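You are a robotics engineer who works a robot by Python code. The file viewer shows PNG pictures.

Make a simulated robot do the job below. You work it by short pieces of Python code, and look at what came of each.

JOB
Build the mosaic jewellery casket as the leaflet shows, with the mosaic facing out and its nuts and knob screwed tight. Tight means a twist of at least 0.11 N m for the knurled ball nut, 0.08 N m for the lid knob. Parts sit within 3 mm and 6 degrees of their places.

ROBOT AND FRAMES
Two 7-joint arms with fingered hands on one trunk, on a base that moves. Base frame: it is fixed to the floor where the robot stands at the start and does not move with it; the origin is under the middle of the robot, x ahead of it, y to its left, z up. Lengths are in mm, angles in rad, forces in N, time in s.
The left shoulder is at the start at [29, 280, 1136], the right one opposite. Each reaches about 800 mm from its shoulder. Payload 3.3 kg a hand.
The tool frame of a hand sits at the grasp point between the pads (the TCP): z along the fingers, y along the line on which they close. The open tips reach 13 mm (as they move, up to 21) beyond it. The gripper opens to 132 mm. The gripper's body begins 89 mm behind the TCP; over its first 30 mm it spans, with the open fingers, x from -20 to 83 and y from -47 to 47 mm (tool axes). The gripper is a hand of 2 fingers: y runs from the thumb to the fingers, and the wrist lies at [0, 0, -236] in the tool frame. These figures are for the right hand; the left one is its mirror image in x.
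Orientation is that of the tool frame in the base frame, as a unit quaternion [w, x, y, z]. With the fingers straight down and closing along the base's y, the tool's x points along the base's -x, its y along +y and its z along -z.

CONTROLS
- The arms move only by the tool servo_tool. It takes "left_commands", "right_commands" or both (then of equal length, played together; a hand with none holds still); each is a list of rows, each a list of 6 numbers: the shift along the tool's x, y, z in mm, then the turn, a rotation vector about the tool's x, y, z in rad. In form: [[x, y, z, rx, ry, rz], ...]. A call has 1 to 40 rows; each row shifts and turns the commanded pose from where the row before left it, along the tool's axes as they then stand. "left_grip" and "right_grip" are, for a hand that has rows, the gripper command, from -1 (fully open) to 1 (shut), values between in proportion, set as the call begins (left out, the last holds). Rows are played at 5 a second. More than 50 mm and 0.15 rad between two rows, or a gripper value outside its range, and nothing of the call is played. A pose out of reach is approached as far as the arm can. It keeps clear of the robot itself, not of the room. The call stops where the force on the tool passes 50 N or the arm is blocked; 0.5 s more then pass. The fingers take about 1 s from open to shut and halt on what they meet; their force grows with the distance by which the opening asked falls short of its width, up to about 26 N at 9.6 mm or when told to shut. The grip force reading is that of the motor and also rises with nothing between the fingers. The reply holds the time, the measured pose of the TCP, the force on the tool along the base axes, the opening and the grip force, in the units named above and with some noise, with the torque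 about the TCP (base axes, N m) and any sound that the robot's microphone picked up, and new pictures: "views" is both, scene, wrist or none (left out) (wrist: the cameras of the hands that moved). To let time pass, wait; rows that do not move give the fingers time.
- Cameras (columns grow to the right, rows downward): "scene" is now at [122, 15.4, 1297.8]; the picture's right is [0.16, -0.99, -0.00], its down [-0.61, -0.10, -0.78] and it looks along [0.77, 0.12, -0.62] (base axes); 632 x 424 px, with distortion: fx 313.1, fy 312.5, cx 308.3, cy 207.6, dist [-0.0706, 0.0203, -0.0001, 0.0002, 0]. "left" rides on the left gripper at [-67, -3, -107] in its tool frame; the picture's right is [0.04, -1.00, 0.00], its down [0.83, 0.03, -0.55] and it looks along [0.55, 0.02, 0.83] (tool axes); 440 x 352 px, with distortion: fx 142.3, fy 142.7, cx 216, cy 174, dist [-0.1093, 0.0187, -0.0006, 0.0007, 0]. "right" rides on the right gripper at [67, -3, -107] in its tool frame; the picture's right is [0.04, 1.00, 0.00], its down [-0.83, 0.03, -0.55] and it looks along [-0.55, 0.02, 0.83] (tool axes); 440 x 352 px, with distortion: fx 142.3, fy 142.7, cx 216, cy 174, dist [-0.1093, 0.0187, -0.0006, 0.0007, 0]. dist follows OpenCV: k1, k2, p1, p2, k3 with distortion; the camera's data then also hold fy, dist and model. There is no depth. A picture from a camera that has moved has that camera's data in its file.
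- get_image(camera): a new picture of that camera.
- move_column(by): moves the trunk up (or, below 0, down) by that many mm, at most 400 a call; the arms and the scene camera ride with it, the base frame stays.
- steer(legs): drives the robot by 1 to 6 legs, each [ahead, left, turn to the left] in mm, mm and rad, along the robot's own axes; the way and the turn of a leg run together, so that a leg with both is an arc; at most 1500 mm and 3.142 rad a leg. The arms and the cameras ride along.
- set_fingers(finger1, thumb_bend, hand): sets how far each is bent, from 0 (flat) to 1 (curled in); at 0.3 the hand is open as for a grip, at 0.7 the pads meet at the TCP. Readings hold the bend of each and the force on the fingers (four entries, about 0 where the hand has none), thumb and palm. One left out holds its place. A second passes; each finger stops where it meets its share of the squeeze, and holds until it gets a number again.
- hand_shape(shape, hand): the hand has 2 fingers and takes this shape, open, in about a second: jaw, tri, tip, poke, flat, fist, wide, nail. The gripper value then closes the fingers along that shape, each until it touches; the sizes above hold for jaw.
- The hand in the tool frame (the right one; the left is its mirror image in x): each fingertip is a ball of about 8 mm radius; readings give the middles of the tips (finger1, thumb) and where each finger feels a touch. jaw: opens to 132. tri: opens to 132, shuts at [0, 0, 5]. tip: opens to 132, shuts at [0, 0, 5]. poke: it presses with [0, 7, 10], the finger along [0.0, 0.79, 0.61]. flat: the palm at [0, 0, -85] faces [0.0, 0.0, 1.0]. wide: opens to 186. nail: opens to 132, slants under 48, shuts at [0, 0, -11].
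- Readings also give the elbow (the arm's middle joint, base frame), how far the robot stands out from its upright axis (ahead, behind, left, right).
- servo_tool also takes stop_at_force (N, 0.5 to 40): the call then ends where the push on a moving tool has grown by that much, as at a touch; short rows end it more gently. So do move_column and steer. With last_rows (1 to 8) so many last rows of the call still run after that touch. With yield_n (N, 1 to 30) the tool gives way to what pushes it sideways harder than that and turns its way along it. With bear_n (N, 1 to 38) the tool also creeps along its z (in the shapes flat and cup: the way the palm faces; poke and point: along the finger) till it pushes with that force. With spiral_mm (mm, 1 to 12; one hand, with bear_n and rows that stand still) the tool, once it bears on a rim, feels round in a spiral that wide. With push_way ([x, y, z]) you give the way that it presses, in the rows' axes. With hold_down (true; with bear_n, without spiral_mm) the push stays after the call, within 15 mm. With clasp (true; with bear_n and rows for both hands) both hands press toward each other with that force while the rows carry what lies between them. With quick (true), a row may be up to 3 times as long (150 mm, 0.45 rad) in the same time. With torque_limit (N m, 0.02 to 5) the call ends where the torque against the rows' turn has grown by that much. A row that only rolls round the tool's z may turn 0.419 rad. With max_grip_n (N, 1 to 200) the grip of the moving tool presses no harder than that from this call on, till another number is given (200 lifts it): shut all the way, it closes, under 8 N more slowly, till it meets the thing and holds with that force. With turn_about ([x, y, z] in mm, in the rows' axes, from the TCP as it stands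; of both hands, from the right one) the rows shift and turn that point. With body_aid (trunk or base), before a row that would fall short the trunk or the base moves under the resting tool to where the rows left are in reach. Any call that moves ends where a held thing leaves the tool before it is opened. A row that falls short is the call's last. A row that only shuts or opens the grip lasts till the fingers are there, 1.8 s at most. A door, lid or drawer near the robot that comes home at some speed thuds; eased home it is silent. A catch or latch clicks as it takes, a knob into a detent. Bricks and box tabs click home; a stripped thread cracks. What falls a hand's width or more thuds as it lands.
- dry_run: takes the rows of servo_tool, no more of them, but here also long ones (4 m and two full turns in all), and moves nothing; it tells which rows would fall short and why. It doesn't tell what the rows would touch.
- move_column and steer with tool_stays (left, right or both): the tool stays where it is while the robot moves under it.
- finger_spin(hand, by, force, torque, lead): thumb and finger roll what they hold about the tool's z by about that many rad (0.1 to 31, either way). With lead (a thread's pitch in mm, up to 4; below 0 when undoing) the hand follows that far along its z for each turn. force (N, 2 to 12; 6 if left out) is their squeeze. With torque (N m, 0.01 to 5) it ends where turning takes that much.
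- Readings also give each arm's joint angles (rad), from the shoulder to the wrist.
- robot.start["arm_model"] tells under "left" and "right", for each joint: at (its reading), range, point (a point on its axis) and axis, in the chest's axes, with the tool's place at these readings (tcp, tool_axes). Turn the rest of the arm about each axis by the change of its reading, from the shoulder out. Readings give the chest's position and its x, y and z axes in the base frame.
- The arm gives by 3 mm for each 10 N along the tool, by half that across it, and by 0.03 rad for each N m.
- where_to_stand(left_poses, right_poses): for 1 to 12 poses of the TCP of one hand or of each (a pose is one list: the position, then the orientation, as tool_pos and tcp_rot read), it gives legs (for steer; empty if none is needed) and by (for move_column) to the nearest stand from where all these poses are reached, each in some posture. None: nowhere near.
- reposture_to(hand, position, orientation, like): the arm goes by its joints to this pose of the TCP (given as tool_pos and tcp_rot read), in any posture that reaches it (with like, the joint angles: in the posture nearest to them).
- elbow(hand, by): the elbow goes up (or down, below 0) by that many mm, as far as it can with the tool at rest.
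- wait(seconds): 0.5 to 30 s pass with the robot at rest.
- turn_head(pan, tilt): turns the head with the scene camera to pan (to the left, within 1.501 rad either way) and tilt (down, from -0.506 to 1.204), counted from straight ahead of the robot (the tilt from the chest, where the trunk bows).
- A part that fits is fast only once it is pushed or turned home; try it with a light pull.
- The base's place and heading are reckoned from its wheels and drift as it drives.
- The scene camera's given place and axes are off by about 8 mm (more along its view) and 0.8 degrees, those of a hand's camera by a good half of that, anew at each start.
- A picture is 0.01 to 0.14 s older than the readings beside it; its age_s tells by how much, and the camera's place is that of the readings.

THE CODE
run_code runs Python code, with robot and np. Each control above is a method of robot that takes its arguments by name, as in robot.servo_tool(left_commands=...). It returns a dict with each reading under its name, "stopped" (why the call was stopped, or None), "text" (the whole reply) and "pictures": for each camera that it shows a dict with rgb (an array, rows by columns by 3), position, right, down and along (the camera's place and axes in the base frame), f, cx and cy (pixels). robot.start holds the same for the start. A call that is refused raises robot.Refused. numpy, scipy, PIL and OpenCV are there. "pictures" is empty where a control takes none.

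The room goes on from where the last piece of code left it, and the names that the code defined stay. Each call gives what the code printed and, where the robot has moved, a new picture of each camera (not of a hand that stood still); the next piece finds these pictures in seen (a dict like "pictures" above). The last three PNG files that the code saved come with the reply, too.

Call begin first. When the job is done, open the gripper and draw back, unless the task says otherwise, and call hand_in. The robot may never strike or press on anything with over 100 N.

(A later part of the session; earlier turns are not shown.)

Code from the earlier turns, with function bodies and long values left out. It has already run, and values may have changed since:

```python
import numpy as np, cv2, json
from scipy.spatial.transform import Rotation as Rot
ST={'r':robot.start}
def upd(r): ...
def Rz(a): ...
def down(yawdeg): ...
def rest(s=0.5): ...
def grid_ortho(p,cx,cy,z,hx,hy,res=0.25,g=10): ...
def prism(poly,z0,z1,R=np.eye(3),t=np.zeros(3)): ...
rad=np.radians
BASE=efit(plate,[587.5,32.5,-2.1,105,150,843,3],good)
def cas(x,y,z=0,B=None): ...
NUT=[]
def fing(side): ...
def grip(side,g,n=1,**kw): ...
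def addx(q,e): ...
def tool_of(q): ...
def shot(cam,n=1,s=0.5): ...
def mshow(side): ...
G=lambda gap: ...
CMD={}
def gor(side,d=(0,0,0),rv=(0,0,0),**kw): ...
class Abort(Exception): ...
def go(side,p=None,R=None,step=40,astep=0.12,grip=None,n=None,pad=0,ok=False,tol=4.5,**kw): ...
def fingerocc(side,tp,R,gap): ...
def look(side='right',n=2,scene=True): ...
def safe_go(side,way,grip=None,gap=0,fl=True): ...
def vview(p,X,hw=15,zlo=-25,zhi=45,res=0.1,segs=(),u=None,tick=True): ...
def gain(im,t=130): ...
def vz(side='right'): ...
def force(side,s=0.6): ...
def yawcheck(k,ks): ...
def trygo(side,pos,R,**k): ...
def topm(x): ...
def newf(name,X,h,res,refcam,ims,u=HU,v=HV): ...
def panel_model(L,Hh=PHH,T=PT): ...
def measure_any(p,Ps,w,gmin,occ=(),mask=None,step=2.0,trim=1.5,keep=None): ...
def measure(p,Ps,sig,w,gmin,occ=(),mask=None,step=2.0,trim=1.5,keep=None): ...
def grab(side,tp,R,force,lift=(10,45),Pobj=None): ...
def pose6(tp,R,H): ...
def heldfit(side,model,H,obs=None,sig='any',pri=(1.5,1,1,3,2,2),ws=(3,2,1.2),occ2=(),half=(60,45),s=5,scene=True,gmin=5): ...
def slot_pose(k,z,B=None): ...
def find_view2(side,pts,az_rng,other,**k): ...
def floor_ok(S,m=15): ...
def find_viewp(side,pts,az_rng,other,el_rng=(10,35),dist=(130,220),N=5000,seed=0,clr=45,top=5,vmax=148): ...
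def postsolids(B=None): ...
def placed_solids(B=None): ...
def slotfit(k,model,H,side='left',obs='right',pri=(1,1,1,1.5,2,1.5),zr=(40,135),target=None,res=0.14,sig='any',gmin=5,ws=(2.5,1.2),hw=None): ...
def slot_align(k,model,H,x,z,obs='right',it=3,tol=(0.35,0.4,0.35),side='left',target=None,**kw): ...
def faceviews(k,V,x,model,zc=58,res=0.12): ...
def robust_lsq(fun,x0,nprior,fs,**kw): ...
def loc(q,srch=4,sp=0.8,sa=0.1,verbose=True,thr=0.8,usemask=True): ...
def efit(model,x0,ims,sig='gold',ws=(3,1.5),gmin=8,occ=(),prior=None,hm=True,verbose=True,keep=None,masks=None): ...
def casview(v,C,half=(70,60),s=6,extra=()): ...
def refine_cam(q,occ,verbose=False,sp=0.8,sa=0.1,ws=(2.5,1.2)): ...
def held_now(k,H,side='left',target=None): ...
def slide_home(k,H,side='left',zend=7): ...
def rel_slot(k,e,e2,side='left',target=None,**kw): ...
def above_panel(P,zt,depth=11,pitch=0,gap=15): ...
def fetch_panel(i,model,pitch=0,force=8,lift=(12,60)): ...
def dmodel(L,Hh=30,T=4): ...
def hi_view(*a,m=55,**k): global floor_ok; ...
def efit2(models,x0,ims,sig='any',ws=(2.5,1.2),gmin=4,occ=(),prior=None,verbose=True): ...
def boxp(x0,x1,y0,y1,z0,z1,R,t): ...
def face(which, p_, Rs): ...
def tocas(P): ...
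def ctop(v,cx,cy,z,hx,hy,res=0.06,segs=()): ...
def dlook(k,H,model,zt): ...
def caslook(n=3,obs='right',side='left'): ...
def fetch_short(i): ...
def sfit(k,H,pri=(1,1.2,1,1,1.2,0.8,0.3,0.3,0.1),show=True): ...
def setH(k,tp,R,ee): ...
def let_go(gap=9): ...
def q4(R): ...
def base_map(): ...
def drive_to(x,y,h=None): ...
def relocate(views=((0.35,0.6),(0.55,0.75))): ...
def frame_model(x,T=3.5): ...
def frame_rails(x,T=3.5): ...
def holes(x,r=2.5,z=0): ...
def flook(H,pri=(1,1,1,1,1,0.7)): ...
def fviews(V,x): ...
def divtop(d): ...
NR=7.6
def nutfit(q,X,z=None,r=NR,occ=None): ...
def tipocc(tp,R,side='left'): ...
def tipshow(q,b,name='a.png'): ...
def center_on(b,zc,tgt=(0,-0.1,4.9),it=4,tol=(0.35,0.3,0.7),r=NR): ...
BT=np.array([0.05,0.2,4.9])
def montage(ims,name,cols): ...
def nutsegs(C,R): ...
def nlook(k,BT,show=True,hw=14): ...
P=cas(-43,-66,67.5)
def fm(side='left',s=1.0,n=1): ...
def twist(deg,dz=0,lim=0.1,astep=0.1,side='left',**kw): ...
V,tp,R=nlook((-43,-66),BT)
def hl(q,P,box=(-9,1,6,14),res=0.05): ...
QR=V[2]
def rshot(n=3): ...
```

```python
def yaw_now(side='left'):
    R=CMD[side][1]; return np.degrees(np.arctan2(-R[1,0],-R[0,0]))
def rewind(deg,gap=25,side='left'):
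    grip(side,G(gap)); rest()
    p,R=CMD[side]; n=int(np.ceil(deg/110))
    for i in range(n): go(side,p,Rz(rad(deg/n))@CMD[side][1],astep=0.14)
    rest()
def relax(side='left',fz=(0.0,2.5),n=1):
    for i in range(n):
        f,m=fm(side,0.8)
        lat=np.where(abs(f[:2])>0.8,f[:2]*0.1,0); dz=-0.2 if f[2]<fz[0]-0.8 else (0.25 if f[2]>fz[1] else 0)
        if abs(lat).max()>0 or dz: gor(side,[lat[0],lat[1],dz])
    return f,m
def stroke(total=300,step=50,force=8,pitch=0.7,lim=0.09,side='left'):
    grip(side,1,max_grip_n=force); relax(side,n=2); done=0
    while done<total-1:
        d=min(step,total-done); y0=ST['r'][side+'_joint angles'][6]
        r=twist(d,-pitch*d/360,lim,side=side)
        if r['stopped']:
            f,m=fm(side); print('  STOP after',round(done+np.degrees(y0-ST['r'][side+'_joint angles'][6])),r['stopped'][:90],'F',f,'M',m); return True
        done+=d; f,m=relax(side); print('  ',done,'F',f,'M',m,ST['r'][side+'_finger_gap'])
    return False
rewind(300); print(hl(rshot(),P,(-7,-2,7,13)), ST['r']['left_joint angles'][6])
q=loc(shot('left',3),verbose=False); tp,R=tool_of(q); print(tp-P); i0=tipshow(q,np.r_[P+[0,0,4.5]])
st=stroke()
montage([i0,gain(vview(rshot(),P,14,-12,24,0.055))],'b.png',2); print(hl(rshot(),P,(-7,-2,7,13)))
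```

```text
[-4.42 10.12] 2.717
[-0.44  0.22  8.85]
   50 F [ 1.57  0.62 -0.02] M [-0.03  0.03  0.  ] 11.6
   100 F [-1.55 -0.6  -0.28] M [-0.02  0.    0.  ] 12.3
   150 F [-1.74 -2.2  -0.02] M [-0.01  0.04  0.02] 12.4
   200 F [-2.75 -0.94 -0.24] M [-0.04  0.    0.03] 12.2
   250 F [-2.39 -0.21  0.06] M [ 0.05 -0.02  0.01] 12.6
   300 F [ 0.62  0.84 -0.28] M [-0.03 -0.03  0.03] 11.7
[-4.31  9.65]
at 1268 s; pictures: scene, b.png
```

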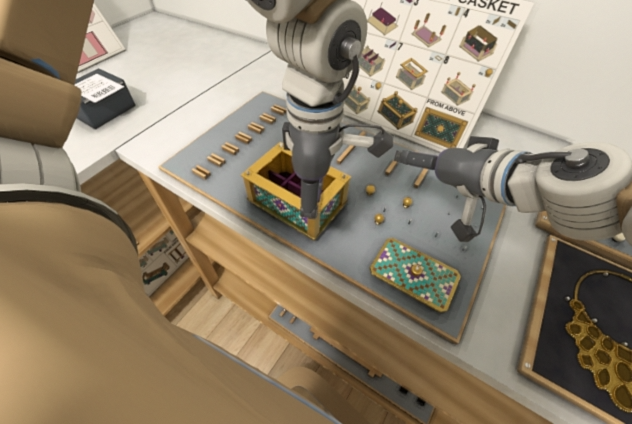

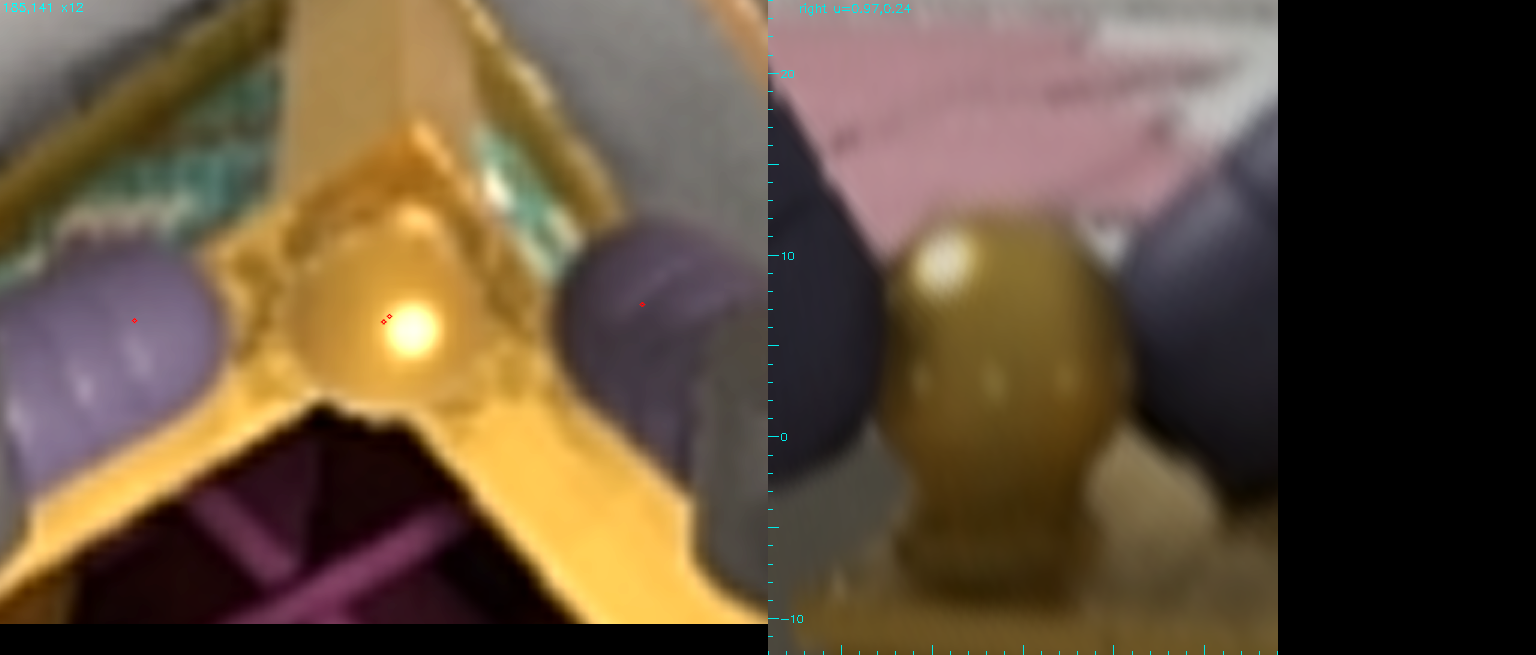

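```python
for k in range(3):
    rewind(300); st=stroke(); print(hl(rshot(),P,(-7,-2,6,12)))
    if st: break
mshow('left'); fing('left')
montage([gain(vview(rshot(),P,14,-12,24,0.055))],'b.png',2)
```

```text
50 F [-2.54 -0.72  0.39] M [-0.02  0.01  0.01] 12.4
   100 F [ 1.9  -1.07 -0.15] M [ 0.01 -0.01  0.03] 12.0
   150 F [1.01 1.73 0.17] M [0.01 0.05 0.03] 12.6
   200 F [ 1.59  1.02 -0.12] M [0.   0.01 0.03] 12.6
   250 F [ 1.42  0.61 -0.21] M [-0.04  0.01  0.  ] 12.3
   300 F [ 0.35 -0.15  0.  ] M [ 0.02 -0.01  0.01] 12.3
[-4.3   9.09]
   50 F [-1.04 -0.32  0.45] M [0.   0.01 0.  ] 10.6
   100 F [-2.09 -1.16  0.03] M [-0.03  0.02  0.04] 10.2
   150 F [1.96 1.53 0.62] M [ 0.01 -0.02  0.02] 10.2
   200 F [ 1.1   1.09 -0.11] M [0.   0.01 0.06] 10.2
   250 F [ 0.25 -0.06  0.59] M [-0.02 -0.01  0.03] 11.5
   300 F [-0.93 -2.73  1.41] M [-0.04  0.05  0.06] 11.6
[-4.1   8.76]
   50 F [ 2.25 -1.81  0.65] M [ 0.01 -0.05  0.03] 11.0
   100 F [ 0.18 -1.34  5.18] M [-0.02  0.    0.03] 11.9
   150 F [-2.08 -1.71  5.43] M [-0.03  0.01  0.02] 11.9
   200 F [-2.62 -0.89  7.67] M [0.03 0.06 0.01] 11.8
   250 F [-1.31  3.46  7.59] M [0.05 0.03 0.08] 9.9
   300 F [0.42 1.52 4.92] M [ 0.04 -0.01  0.04] 10.7
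[-3.88  8.73]
t=1368.7 left p=[533.86 -24.9  923.6 ] ypr=[-68.66  -0.25   0.03] F=[0.6, 0.9, 4.6] M=[0.02, -0.03, -0.02] gap=10.7 gf=4.9 stop=None
tip 10.7 [[0.2, 12.1, 5.0], [-0.3, -11.9, 3.7]] [0.68, 0.67] 4.9 [5.9, 0.0, 0.0, 0.0, 3.8, 0.0]
at 1369 s; pictures: scene, left, b.png
```

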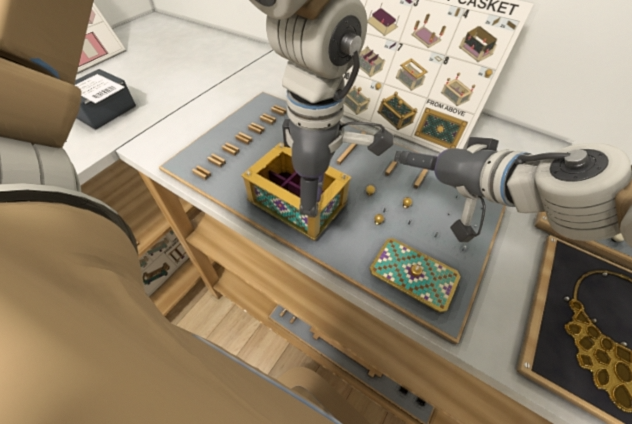

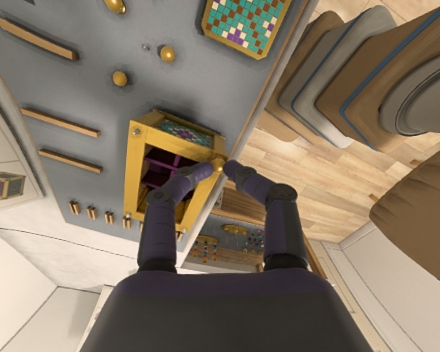

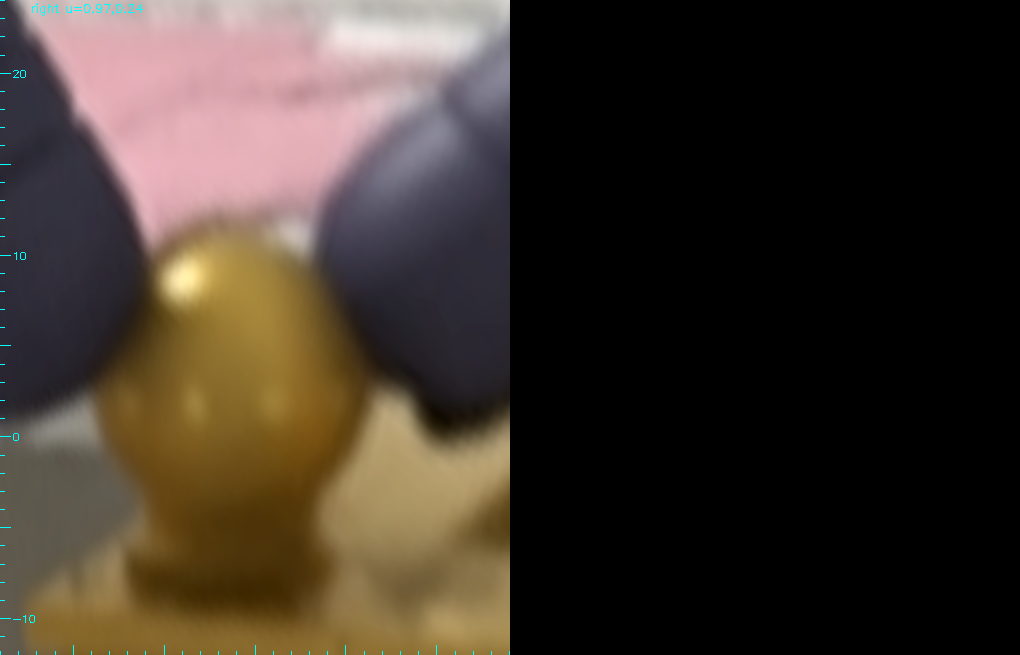

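```python
rewind(150)
q=loc(shot('left',3),verbose=False); tp,R=tool_of(q); print(tp-P)
gor('left',[0,0,918.7-tp[2]],step=1.5,stop_at_force=3)
q=loc(shot('left',3),verbose=False); tp,R=tool_of(q); print(tp-P,fm())
i0=tipshow(q,np.r_[P+[0,0,3.3]]); i1=gain(vview(rshot(),P,20,-12,24,0.06))
def mz(n=6,side='left'):
    M_=[];F_=[]
    for i in range(n):
        r=rest(0.5); M_.append(r[side+'_moment']); F_.append(r[side+'_mean force'])
    return np.round(np.mean(M_,0),3),np.round(np.mean(F_,0),1)
print('zero',mz(8))
grip('left',1,max_grip_n=14); rest(); print(mz()); fing('left'); print(ST['r']['left_touch'])
i2=gain(vview(rshot(),P,20,-12,24,0.06))
montage([i0,i1,i2],'b.png',3)
```

```text
[-0.36  0.23  9.94]
[-0.09  0.41  6.95] (array([-0.25,  0.03, -0.01]), array([0.03, 0.02, 0.  ]))
zero (array([-0.01, -0.01, -0.01]), array([0.1, 0. , 0. ]))
(array([ 0.01, -0.01, -0.03]), array([ 2.3, -0.4,  0.1]))
tip 11.4 [[0.3, 12.2, 5.2], [0.4, -12.8, 5.0]] [0.67, 0.67] 14.0 [11.2, 0.0, 0.0, 0.0, 13.6, 0.0]
[[0.4, 7.9, 5.0], [-1.0, -7.9, 5.4]]
at 1388 s; pictures: scene, left, b.png
```

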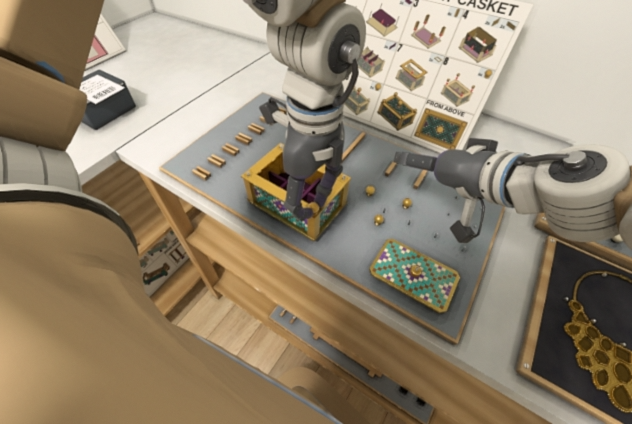

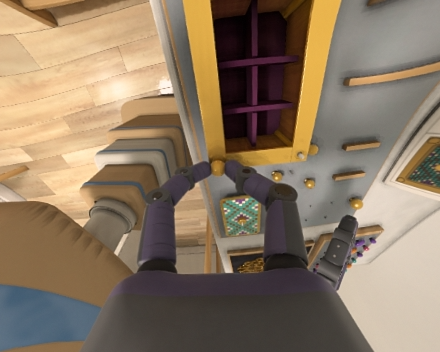

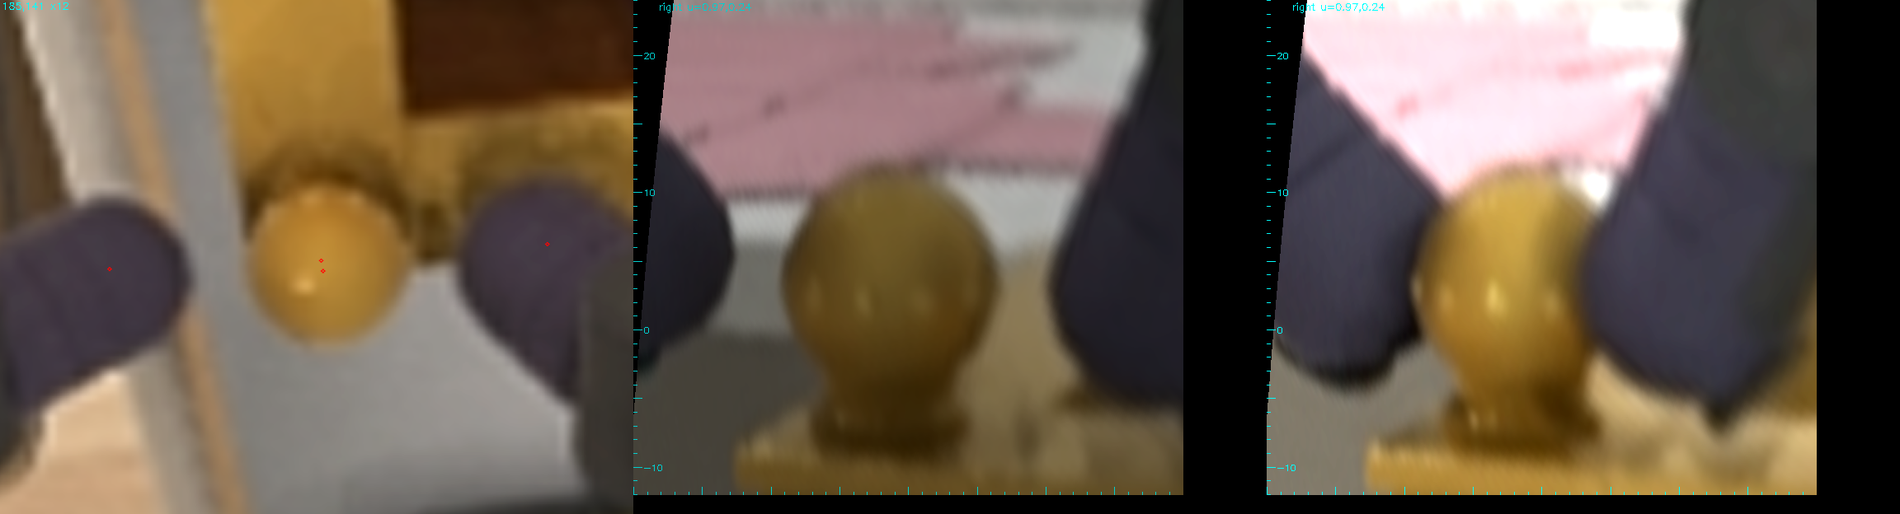

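```python
relax(n=2)
def tsteps(n,deg=4,lim=0.2,goal=0.15,side='left',nm=4):
    out=[]
    for i in range(n):
        r=twist(deg,0,lim,astep=0.035,side=side); m0=r[side+'_moment'][2]; m,f=mz(nm,side); out.append(m[2])
        print(i,'Mz now',m0,'mean',m[2],'F',f,'gap',ST['r'][side+'_finger_gap'],ST['r'][side+'_finger forces'][0],ST['r'][side+'_finger forces'][4],ST['r'].get(side+'_touch'),(r['stopped'] or '')[:60],r.get('sound',''))
        if r['stopped'] or m[2]>=goal: break
        lat=np.where(abs(f[:2])>1.0,f[:2]*0.08,0)
        if abs(lat).max()>0: gor(side,[lat[0],lat[1],0])
    return out
o=tsteps(8)
i2=gain(vview(rshot(),P,20,-12,24,0.06)); montage([i2],'b.png',1)
```

```text
0 Mz now 0.01 mean 0.038 F [1.5 0.8 0. ] gap 11.3 11.8 13.1 [[0.2, 8.2, 5.4], [0.1, -7.3, 4.3]]  
1 Mz now 0.09 mean 0.075 F [1.6 1.2 0.3] gap 11.2 12.6 13.6 [[0.4, 7.6, 4.6], [-0.3, -7.0, 4.2]]  
2 Mz now 0.06 mean 0.09 F [ 0.9  0.8 -0. ] gap 10.8 12.8 13.6 [[0.4, 8.6, 5.2], [0.0, -7.1, 4.4]]  
3 Mz now 0.09 mean 0.085 F [ 0.7  0.7 -0.1] gap 10.9 12.7 13.0 [[-0.4, 7.7, 4.8], [0.2, -8.3, 4.8]]  
4 Mz now 0.09 mean 0.068 F [-1.   2.4 -0.2] gap 10.9 14.1 12.1 [[0.1, 7.3, 4.3], [0.0, -7.4, 4.3]]  
5 Mz now 0.1 mean 0.095 F [-2.5 -0.4 -0.1] gap 11.0 14.7 12.6 [[0.6, 7.8, 5.3], [0.2, -7.1, 5.5]]  
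6 Mz now 0.07 mean 0.1 F [ 0.5  0.8 -0.2] gap 11.0 13.9 13.9 [[0.0, 7.9, 4.7], [1.0, -8.3, 5.1]]  
7 Mz now 0.1 mean 0.098 F [-2.3 -0.7 -0. ] gap 11.0 14.6 13.1 [[0.5, 8.1, 4.5], [0.5, -8.2, 5.0]]
at 1414 s; pictures: scene, left, b.png
```

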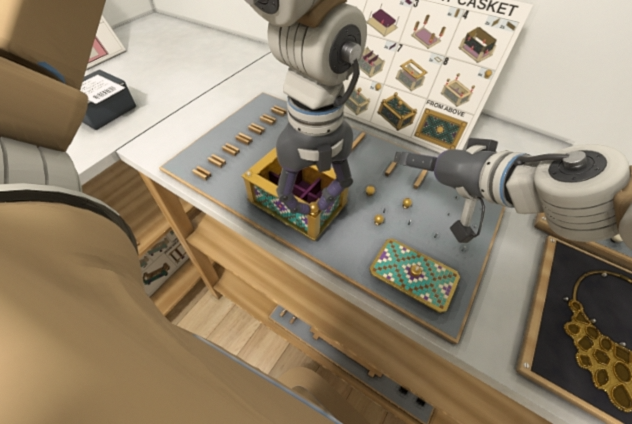

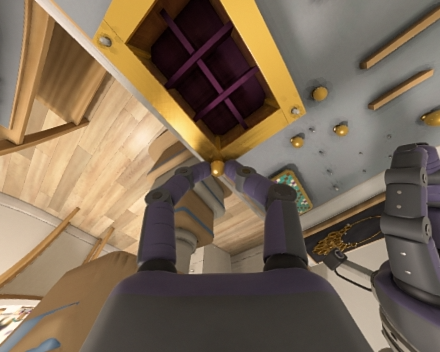

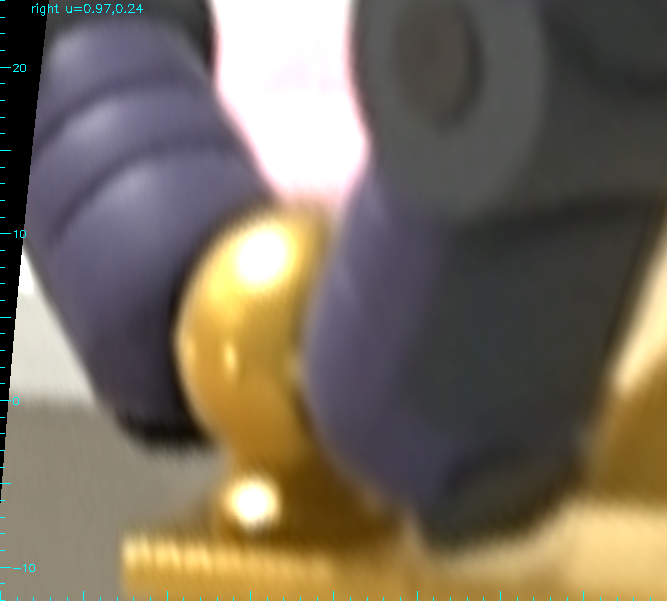

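```python
grip('left',1,max_grip_n=22); rest(); fing('left')
ims=[gain(vview(rshot(),P,14,-12,16,0.06))]
o=tsteps(8,goal=0.16,lim=0.22)
ims.append(gain(vview(rshot(),P,14,-12,16,0.06))); montage(ims,'b.png',2); print(yaw_now())
```

```text
tip 10.9 [[-0.4, 13.1, 3.9], [0.6, -13.9, 5.1]] [0.67, 0.67] 22.4 [20.0, 0.0, 0.1, 0.0, 19.1, 0.0]
0 Mz now 0.08 mean 0.112 F [-2.5 -1.5 -0.1] gap 11.0 20.2 19.4 [[0.4, 7.9, 4.0], [-0.5, -6.6, 4.8]]  
1 Mz now 0.11 mean 0.128 F [ 1.5 -2.  -0.1] gap 11.0 19.3 22.0 [[0.6, 7.5, 4.1], [-0.2, -8.0, 4.9]]  
2 Mz now 0.13 mean 0.12 F [-2.2 -1.5  0.1] gap 11.0 21.0 20.5 [[-0.1, 7.8, 3.3], [-0.1, -7.8, 5.2]]  
3 Mz now 0.17 mean 0.135 F [ 1.1  0.8 -0.1] gap 11.0 20.8 20.7 [[-0.1, 8.1, 4.4], [0.1, -8.6, 4.7]]  
4 Mz now 0.16 mean 0.143 F [-1.4 -0.2 -0.1] gap 11.0 21.0 20.5 [[-0.2, 7.8, 3.6], [-0.8, -8.0, 4.5]]  
5 Mz now 0.17 mean 0.148 F [-1.9 -0.4  0.7] gap 11.0 21.4 21.0 [[0.5, 7.9, 4.2], [0.9, -9.1, 4.7]]  
6 Mz now 0.12 mean 0.148 F [0.5 0.6 0.1] gap 11.0 21.2 20.7 [[0.8, 7.6, 4.2], [1.1, -7.5, 5.2]]  
7 Mz now 0.13 mean 0.155 F [-1.8 -0.4 -0.1] gap 11.0 21.4 21.3 [[-0.5, 8.1, 3.4], [0.8, -8.6, 5.0]]  
18.99999999999994
at 1439 s; pictures: scene, left, b.png
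```

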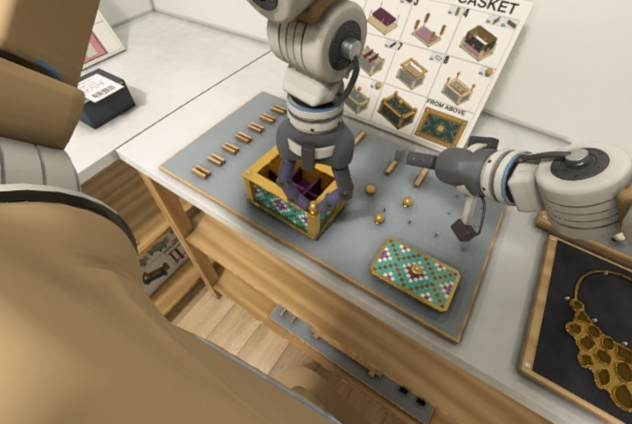

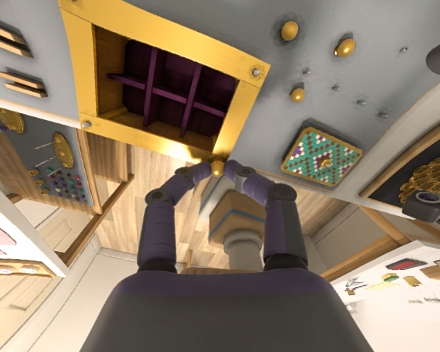

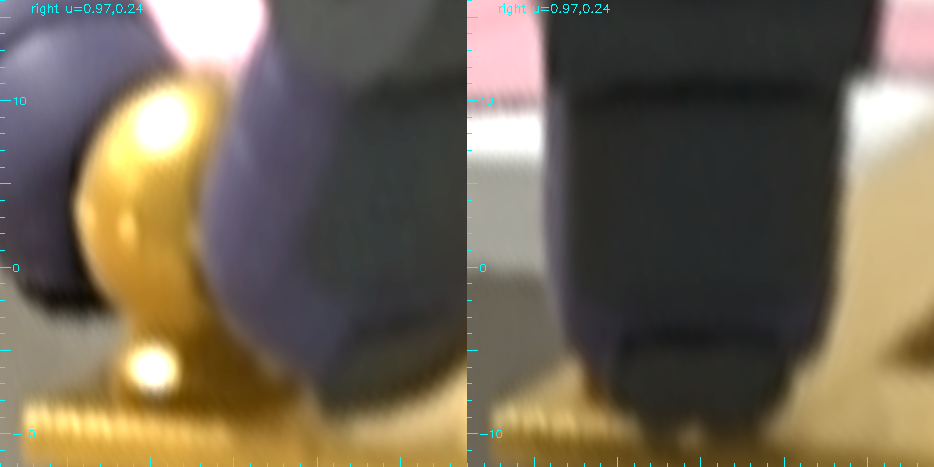

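```python
print(mz(8))
grip('left',1,max_grip_n=6); rest(); grip('left',G(26)); rest(); print(mz(6))
gor('left',[0,0,45],step=8)
trygo('left',cas(-60,0,125),down(-4),step=15)
def nutsolid(k): 
    return prism([(8.3*np.cos(a),8.3*np.sin(a)) for a in np.arange(8)*np.pi/4],0,19.5,np.eye(3),cas(*k,59.5))
def framefit(V,occ,verbose=True):
    def m(y): return [boxp(-51.9,51.9,-74.8,74.8,-0.03,0,Rz(rad(y[3])),y[:3])]
    def m2(y): return [boxp(-33.3,33.3,-56.2,56.2,-0.03,0,Rz(rad(y[3])),y[:3])]
    def m3(y): return [boxp(-51.9,51.9,-74.8,74.8,-3,0,Rz(rad(y[3])),y[:3])]
    return efit2([[m,m2] if v['cam']=='left' else [m3] for v in V],np.r_[cas(0,0,59.5),BASE[2]],V,sig='any',occ=list(occ)+[nutsolid(k) for k in DONE],prior=[2,2,1,1.5],gmin=6,verbose=verbose)
DONE=[(-43,-66)]
q,qs,tp,R,occ=look('left',3)
y=framefit([q,qs],occ); print(tocas(y[:3]),y[3]-BASE[2])
montage([ctop(q,0,0,59.5,60,84,0.14)],'b.png',1)
```

```text
(array([-0.01,  0.01,  0.15]), array([0.4, 0.7, 0. ]))
(array([ 0.01, -0.  ,  0.  ]), array([-0.1, -0. ,  0. ]))
fit [580.99  37.24 903.22  -4.31] sd [0.08 0.09 0.16 0.1 ] n [209, 151, 102] med 0.26
[-0.06  0.08 59.45] -0.11311036370422656
at 1452 s; pictures: scene, left, b.png
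```

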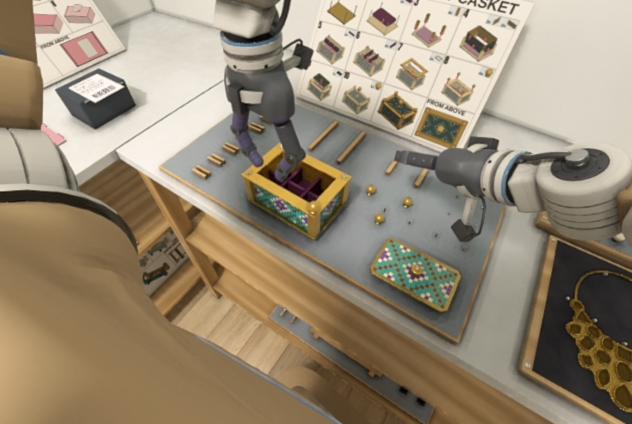

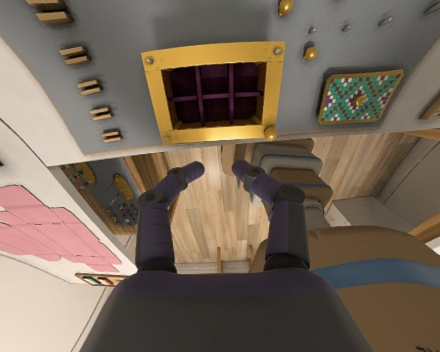

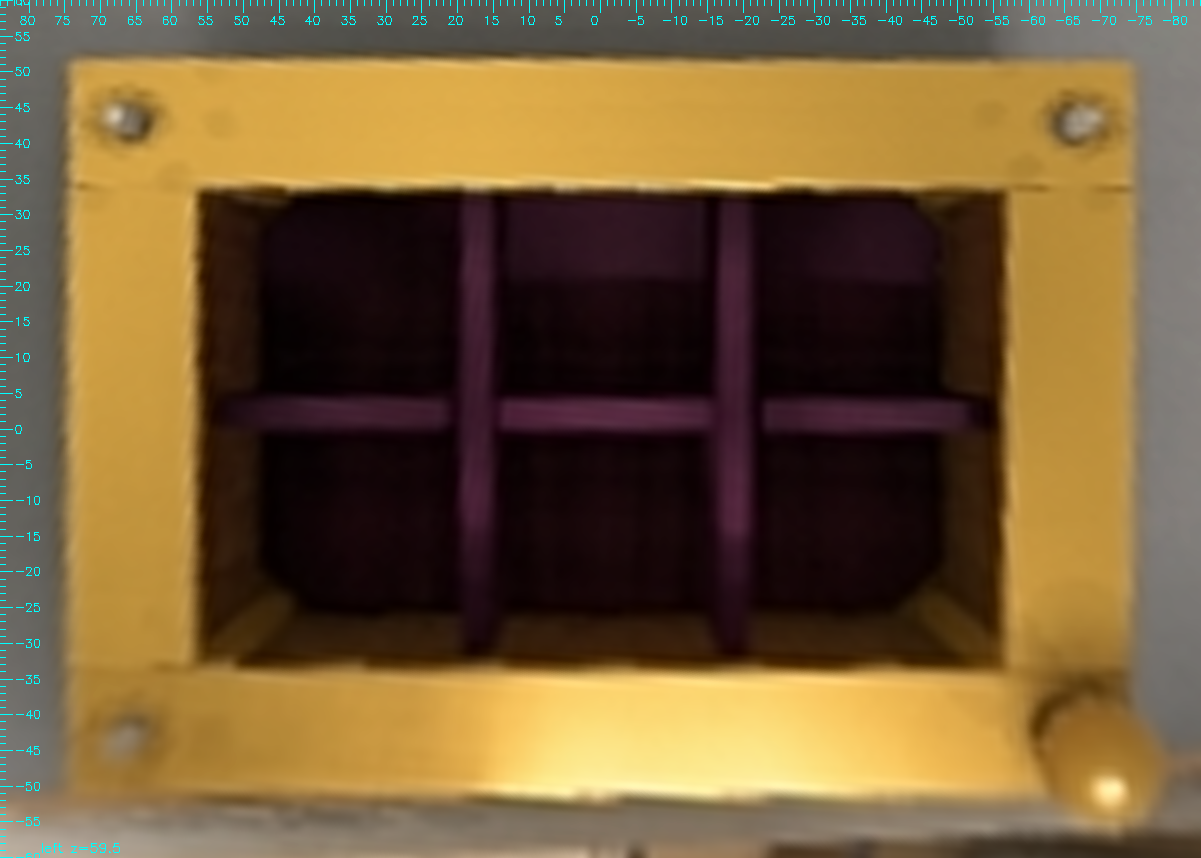

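```python
OBS=(CMD['right'][0].copy(),CMD['right'][1].copy())
def obs_out(): safe_go('right',[(OBS[0]+[-5,-40,25],OBS[1]),(OBS[0]+[-20,-165,40],OBS[1])])
def obs_in(d=(0,0,0)): safe_go('right',[(OBS[0]+d+[-5,-40,25],OBS[1]),(OBS[0]+d,OBS[1])])
def pick_nut(n,yaw=86,zc=841.8):
    Rn=down(yaw)
    trygo('left',[n[0],n[1],950],Rn,step=20,grip=G(24))
    trygo('left',[n[0],n[1],872],Rn,step=12)
    q=loc(shot('left',3),verbose=False); tp,R=tool_of(q); b,bt=nutfit(q,np.r_[n[:2],zc]); print('ball',b,bt)
    gor('left',R@(bt-[0,-0.1,4.9])+[0,0,6],step=6)
    gor('left',[0,0,-6],step=2,stop_at_force=3)
    q,b,bt=center_on(b,zc,it=5); i0=tipshow(q,b)
    if abs(bt[:2]-[0,-0.1]).max()>0.7: montage([i0],'a.png',1); raise Abort('not centred')
    grip('left',1,max_grip_n=5); rest()
    q=loc(shot('left',3),verbose=False); b1,bt1=nutfit(q,b[:3],zc); i1=tipshow(q,b1)
    gor('left',[0,0,10],step=2); rest(); mshow('left'); fing('left')
    q=loc(shot('left',3),verbose=False); tp,R=tool_of(q); b2,bt2=nutfit(q,tp+R@bt1); print(bt1,bt2); i2=tipshow(q,b2)
    montage([i0,i1,i2],'a.png',3)
    return (bt1+bt2)/2
obs_out()
trygo('left',[580,-40,965],down(50),step=20)
BT=pick_nut(NUT[2])
```

```text
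path clearance 141 floor ok True ik err 0.0
ball [ 620.27 -105.77  841.8     7.56] [-1.57  0.13 32.1 ]
tcp [ 618.81 -105.38  846.42] ball [ 620.2  -105.18  841.8     7.5 ] in tool [-0.36 -1.36  4.62]
tcp [ 618.77 -105.63  849.14] ball [ 620.1  -105.43  841.8     7.52] in tool [-0.37 -1.25  7.35]
tcp [ 620.19 -105.14  849.23] ball [ 620.35 -105.16  841.8     7.52] in tool [ 0.01 -0.1   7.43]
short by [-2.37 -3.27  6.17] 1.4338905019351953 dt 0.599999999999909
t: 1468.8
left_tool_pos: [621.8, -107.8, 850.2]
left_tcp_rot: [0.002, -0.673, 0.74, -0.003]
left_force: [-8.7, -2.4, 10.0]
left_moment: [0.0, -0.18, 0.02]
left_finger_gap: 23.7
left_grasp_force: 0.1
left_shape: tip
left_bend: [0.63, 0.63]
left_finger forces: [0.0, 0.1, 0.1, 0.1, 12.9, 0.0]
left_fingertips: [[-0.6, 20.0, 4.7], [0.5, -20.2, 4.5]]
left_touch: [-, [-2.2, -27.2, 7.3]]
left_joint angles: [1.99, 0.328, -2.094, 1.74, -1.121, 0.276, -0.089]
left_elbow: [546.6, 73.6, 1231.2]
right_tool_pos: [650.6, -284.0, 983.1]
right_tcp_rot: [0.353, -0.239, 0.842, 0.33]
right_force: [0.0, -0.7, 0.6]
right_moment: [-0.02, 0.02, -0.02]
right_finger_gap: 6.3
right_grasp_force: 0.0
right_shape: jaw
right_bend: [0.69, 0.67]
right_finger forces: [0.1, 0.0, 0.0, 0.0, 0.0, 0.0]
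right_fingertips: [[-0.1, 9.6, 5.4], [-0.6, -12.0, 4.4]]
right_joint angles: [2.011, 0.44, -2.15, 1.829, -0.096, 0.031, 0.745]
right_elbow: [398.2, -644.4, 1231.0]
left joints allow a turn about the tool's z of: [2.967, -3.142]
trunk travel left (down, up): [-420.0, 341.0]
robot x, y, heading: [183.8, -212.3, -0.195]
stands out: [508.0, 311.0, 418.0, 453.0]
chest position: [197.8, -216.0, 1139.5]
chest axes: [[0.98, -0.1934, -0.0458], [0.1937, 0.9811, 0.0006], [0.0449, -0.0094, 0.9989]]
head pan, tilt: [0.75, 0.899]
Traceback (most recent call last):
  File "code180", line 11, in pick_nut
    q,b,bt=center_on(b,zc,it=5); i0=tipshow(q,b)
           ~~~~~~~~~^^^^^^^^^^^
  File "code167", line 6, in center_on
    gor('left',R@d*0.8+[0,0,3]); gor('left',[0,0,-3],step=1.5)
    ~~~^^^^^^^^^^^^^^^^^^^^^^^^
  File "code29", line 19, in gor
    p,R=CMD[side]; return go(side,p+np.array(d,float),Rot.from_rotvec(np.array(rv,float)).as_matrix()@R,**kw)
                          ~~^^^^^^^^^^^^^^^^^^^^^^^^^^^^^^^^^^^^^^^^^^^^^^^^^^^^^^^^^^^^^^^^^^^^^^^^^^^^^^^^^
  File "code33", line 28, in go
    if not ok: print(r['text']); raise Abort('short')
                                 ^^^^^^^^^^^^^^^^^^^^
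Abort: short
at 1469 s; pictures: scene, right, left
```

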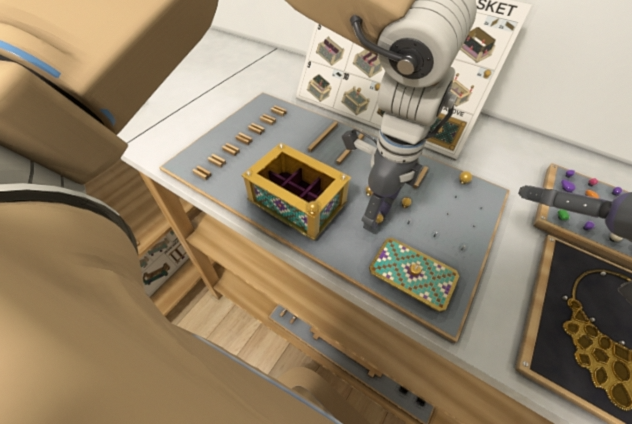

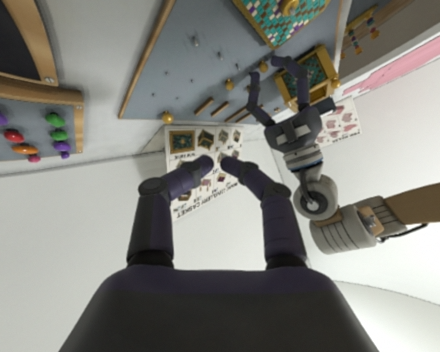

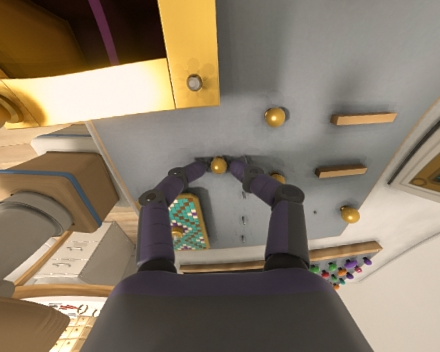

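```python
p,R_=CMD['left']; go('left',p+[0,0,25],R_,step=5,ok=True); print(force('left'))
go('left',p+[15,-30,60],R_,step=10)
q,qs,tp,R,occ=look('left',3)
montage([grid_ortho(q,660,-110,836,65,75,0.16),grid_ortho(qs,660,-110,836,65,75,0.16)],'a.png',2)
```

```text
[ 0.7 -0.2 -0.4]
at 1473 s; pictures: scene, left, a.png
```

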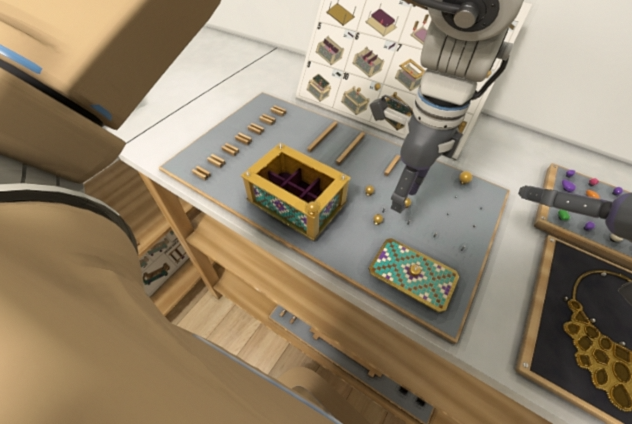

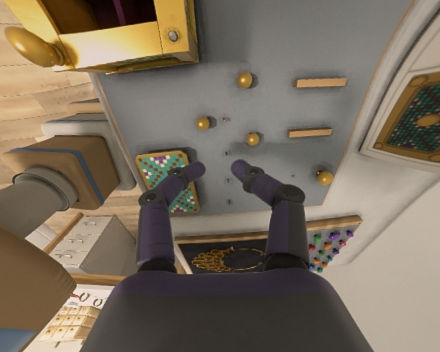

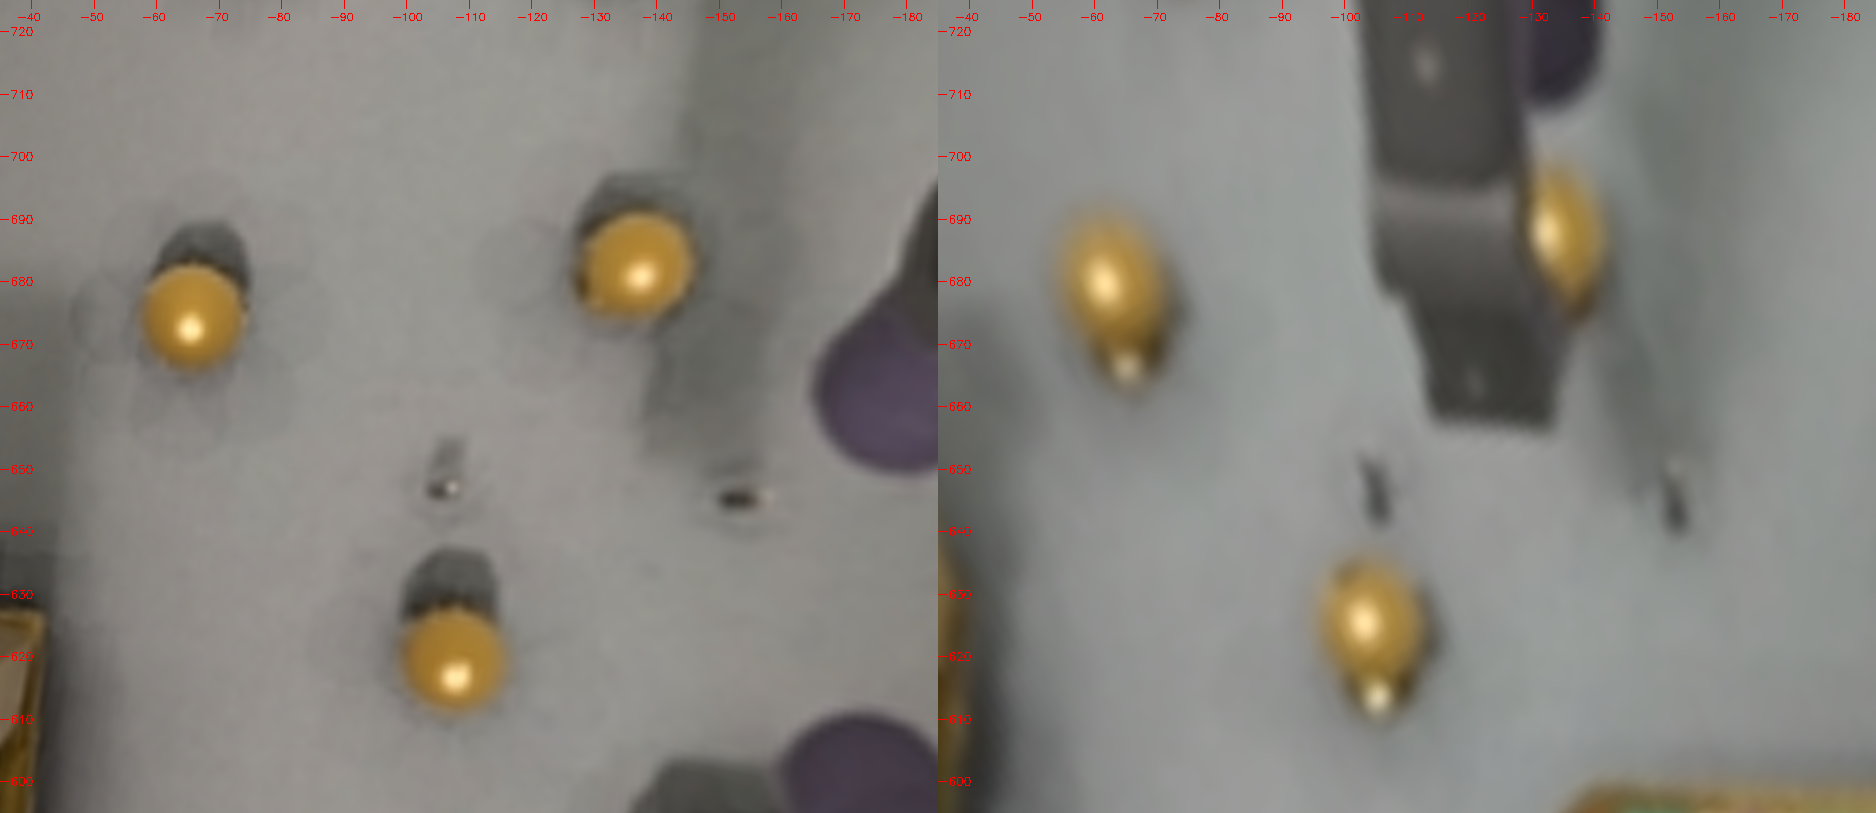

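```python
def center_on(b,zc,tgt=(0,-0.1,4.9),it=4,tol=(0.35,0.3,0.7),r=NR):
    for i in range(it):
        q=loc(shot('left',3),verbose=False); tp,R=tool_of(q); b,bt=nutfit(q,b[:3],zc,r=r); f=np.array(ST['r']['left_mean force']); print('tcp',tp,'ball',b,'in tool',bt,f)
        if np.linalg.norm(f)>2.5: gor('left',[0,0,8],ok=True); raise Abort('touching something')
        d=bt-tgt
        if (abs(d)<tol).all() or i==it-1: break
        gor('left',R@d*0.8+[0,0,3]); gor('left',[0,0,-3],step=1.5,stop_at_force=3)
    return q,b,bt
gor('left',[0,0,45],step=10)
BT=pick_nut(NUT[2],yaw=40)
```

```text
ball [ 620.26 -105.31  841.8     7.51] [-1.09  1.19 32.22]
tcp [ 620.22 -105.19  846.37] ball [ 620.37 -105.36  841.8     7.55] in tool [ 0.   -0.21  4.57] [ 0.01  0.03 -0.2 ]
t=1485.5 left p=[ 621.54 -105.01  856.9 ] ypr=[38.34 -0.15  0.07] F=[0.3, 0.2, -0.2] M=[0.01, 0.01, 0.01] gap=12.2 gf=5.0 stop=None
tip 12.2 [[0.1, 13.3, 4.7], [0.4, -13.4, 5.1]] [0.67, 0.66] 5.0 [5.0, 0.0, 0.1, 0.1, 4.9, 0.0]
[0.23 0.05 4.47] [0.12 0.07 4.47]
at 1486 s; pictures: scene, left, a.png
```

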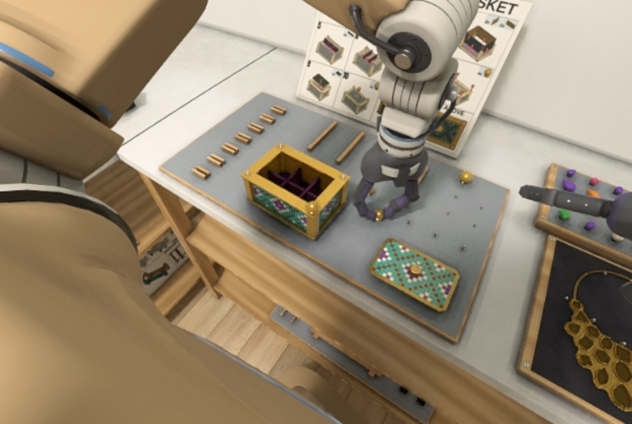

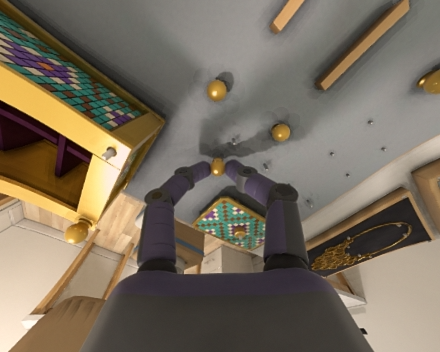

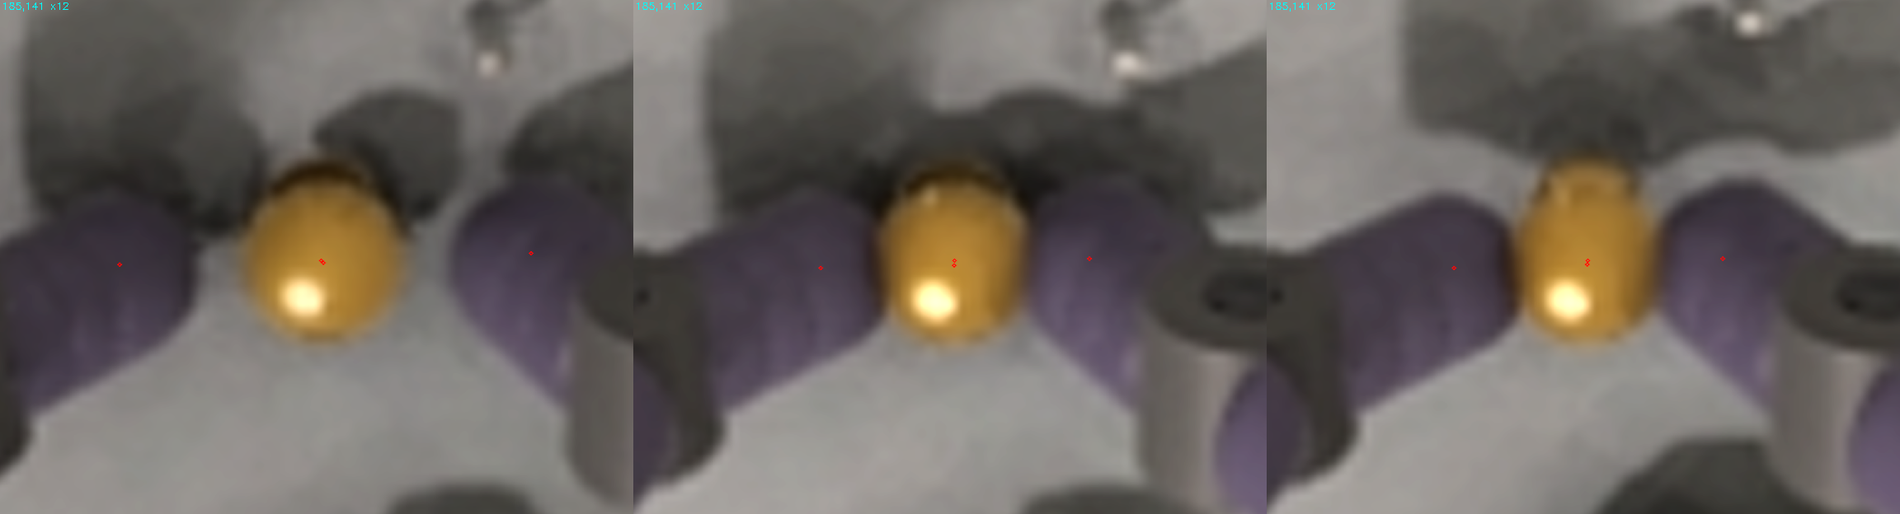

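```python
gor('left',[0,0,100],step=10); CMD['left']=vz('left')
K=(43,66); P=cas(*K,67.5)
for p,R_ in [(np.array([615,-20,962.]),down(100)),(np.array([620,50,962.]),down(160)),(np.r_[P[:2],958],down(215))]:
    trygo('left',p,R_,step=15,astep=0.12)
print(ST['r']['left_joint angles'])
obs_in((5,25,0))
upd(robot.turn_head(pan=0.8,tilt=0.8))
def regframe(q,occ):
    """register a camera on the seated frame"""
    def mk(solid):
        def m(e):
            dR=Rot.from_rotvec(rad(e[3:])).as_matrix(); P_=dict(solid); c=q['position']
            P_['V']=(P_['V']-c)@dR.T+c+e[:3]; P_['Fp']=(P_['Fp']-c)@dR.T+c+e[:3]; P_['Fn']=P_['Fn']@dR.T; P_['c']=P_['V'].mean(0); return [P_]
        return m
    Rb=Rz(rad(BASE[2])); t=cas(0,0,59.5)
    ms=[mk(boxp(-51.9,51.9,-74.8,74.8,-0.03,0,Rb,t)),mk(boxp(-33.3,33.3,-56.2,56.2,-0.03,0,Rb,t))]
    e=efit2([ms],np.zeros(6),[q],occ=list(occ)+[nutsolid(k) for k in DONE],prior=[1,1,0.6,0.1,0.1,0.1],gmin=6,verbose=False)
    dR=Rot.from_rotvec(rad(e[3:])).as_matrix()
    return addx(q,np.r_[-dR.T@e[:3],-rad(e[3:])]),e
go('left',P+[0,0,11.3+BT[2]+11],down(215),step=5)
V,tp,R=nlook(K,BT)
q2,e_=regframe(V[0],fingerocc('left',tp,R,12)); t2,R2=tool_of(q2); print('by frame',e_,t2+R2@BT-P)
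montage([gain(vview(V[2],P,14,-12,28,0.05))],'b.png',1)
```

```text
[2.44, 0.86, -2.283, 1.836, -1.398, 0.466, 1.635]
path clearance 130 floor ok True ik err 0.0
nut-rod [-0.65 -0.79 22.37] tool tilt [ 0.31 -0.18] F [0.1, 0.1, -1.0]
by frame [ 0.27 -0.08 -0.08  0.04  0.   -0.03] [-0.93 -0.76 22.43]
at 1501 s; pictures: scene, right, left, a.png, b.png
```

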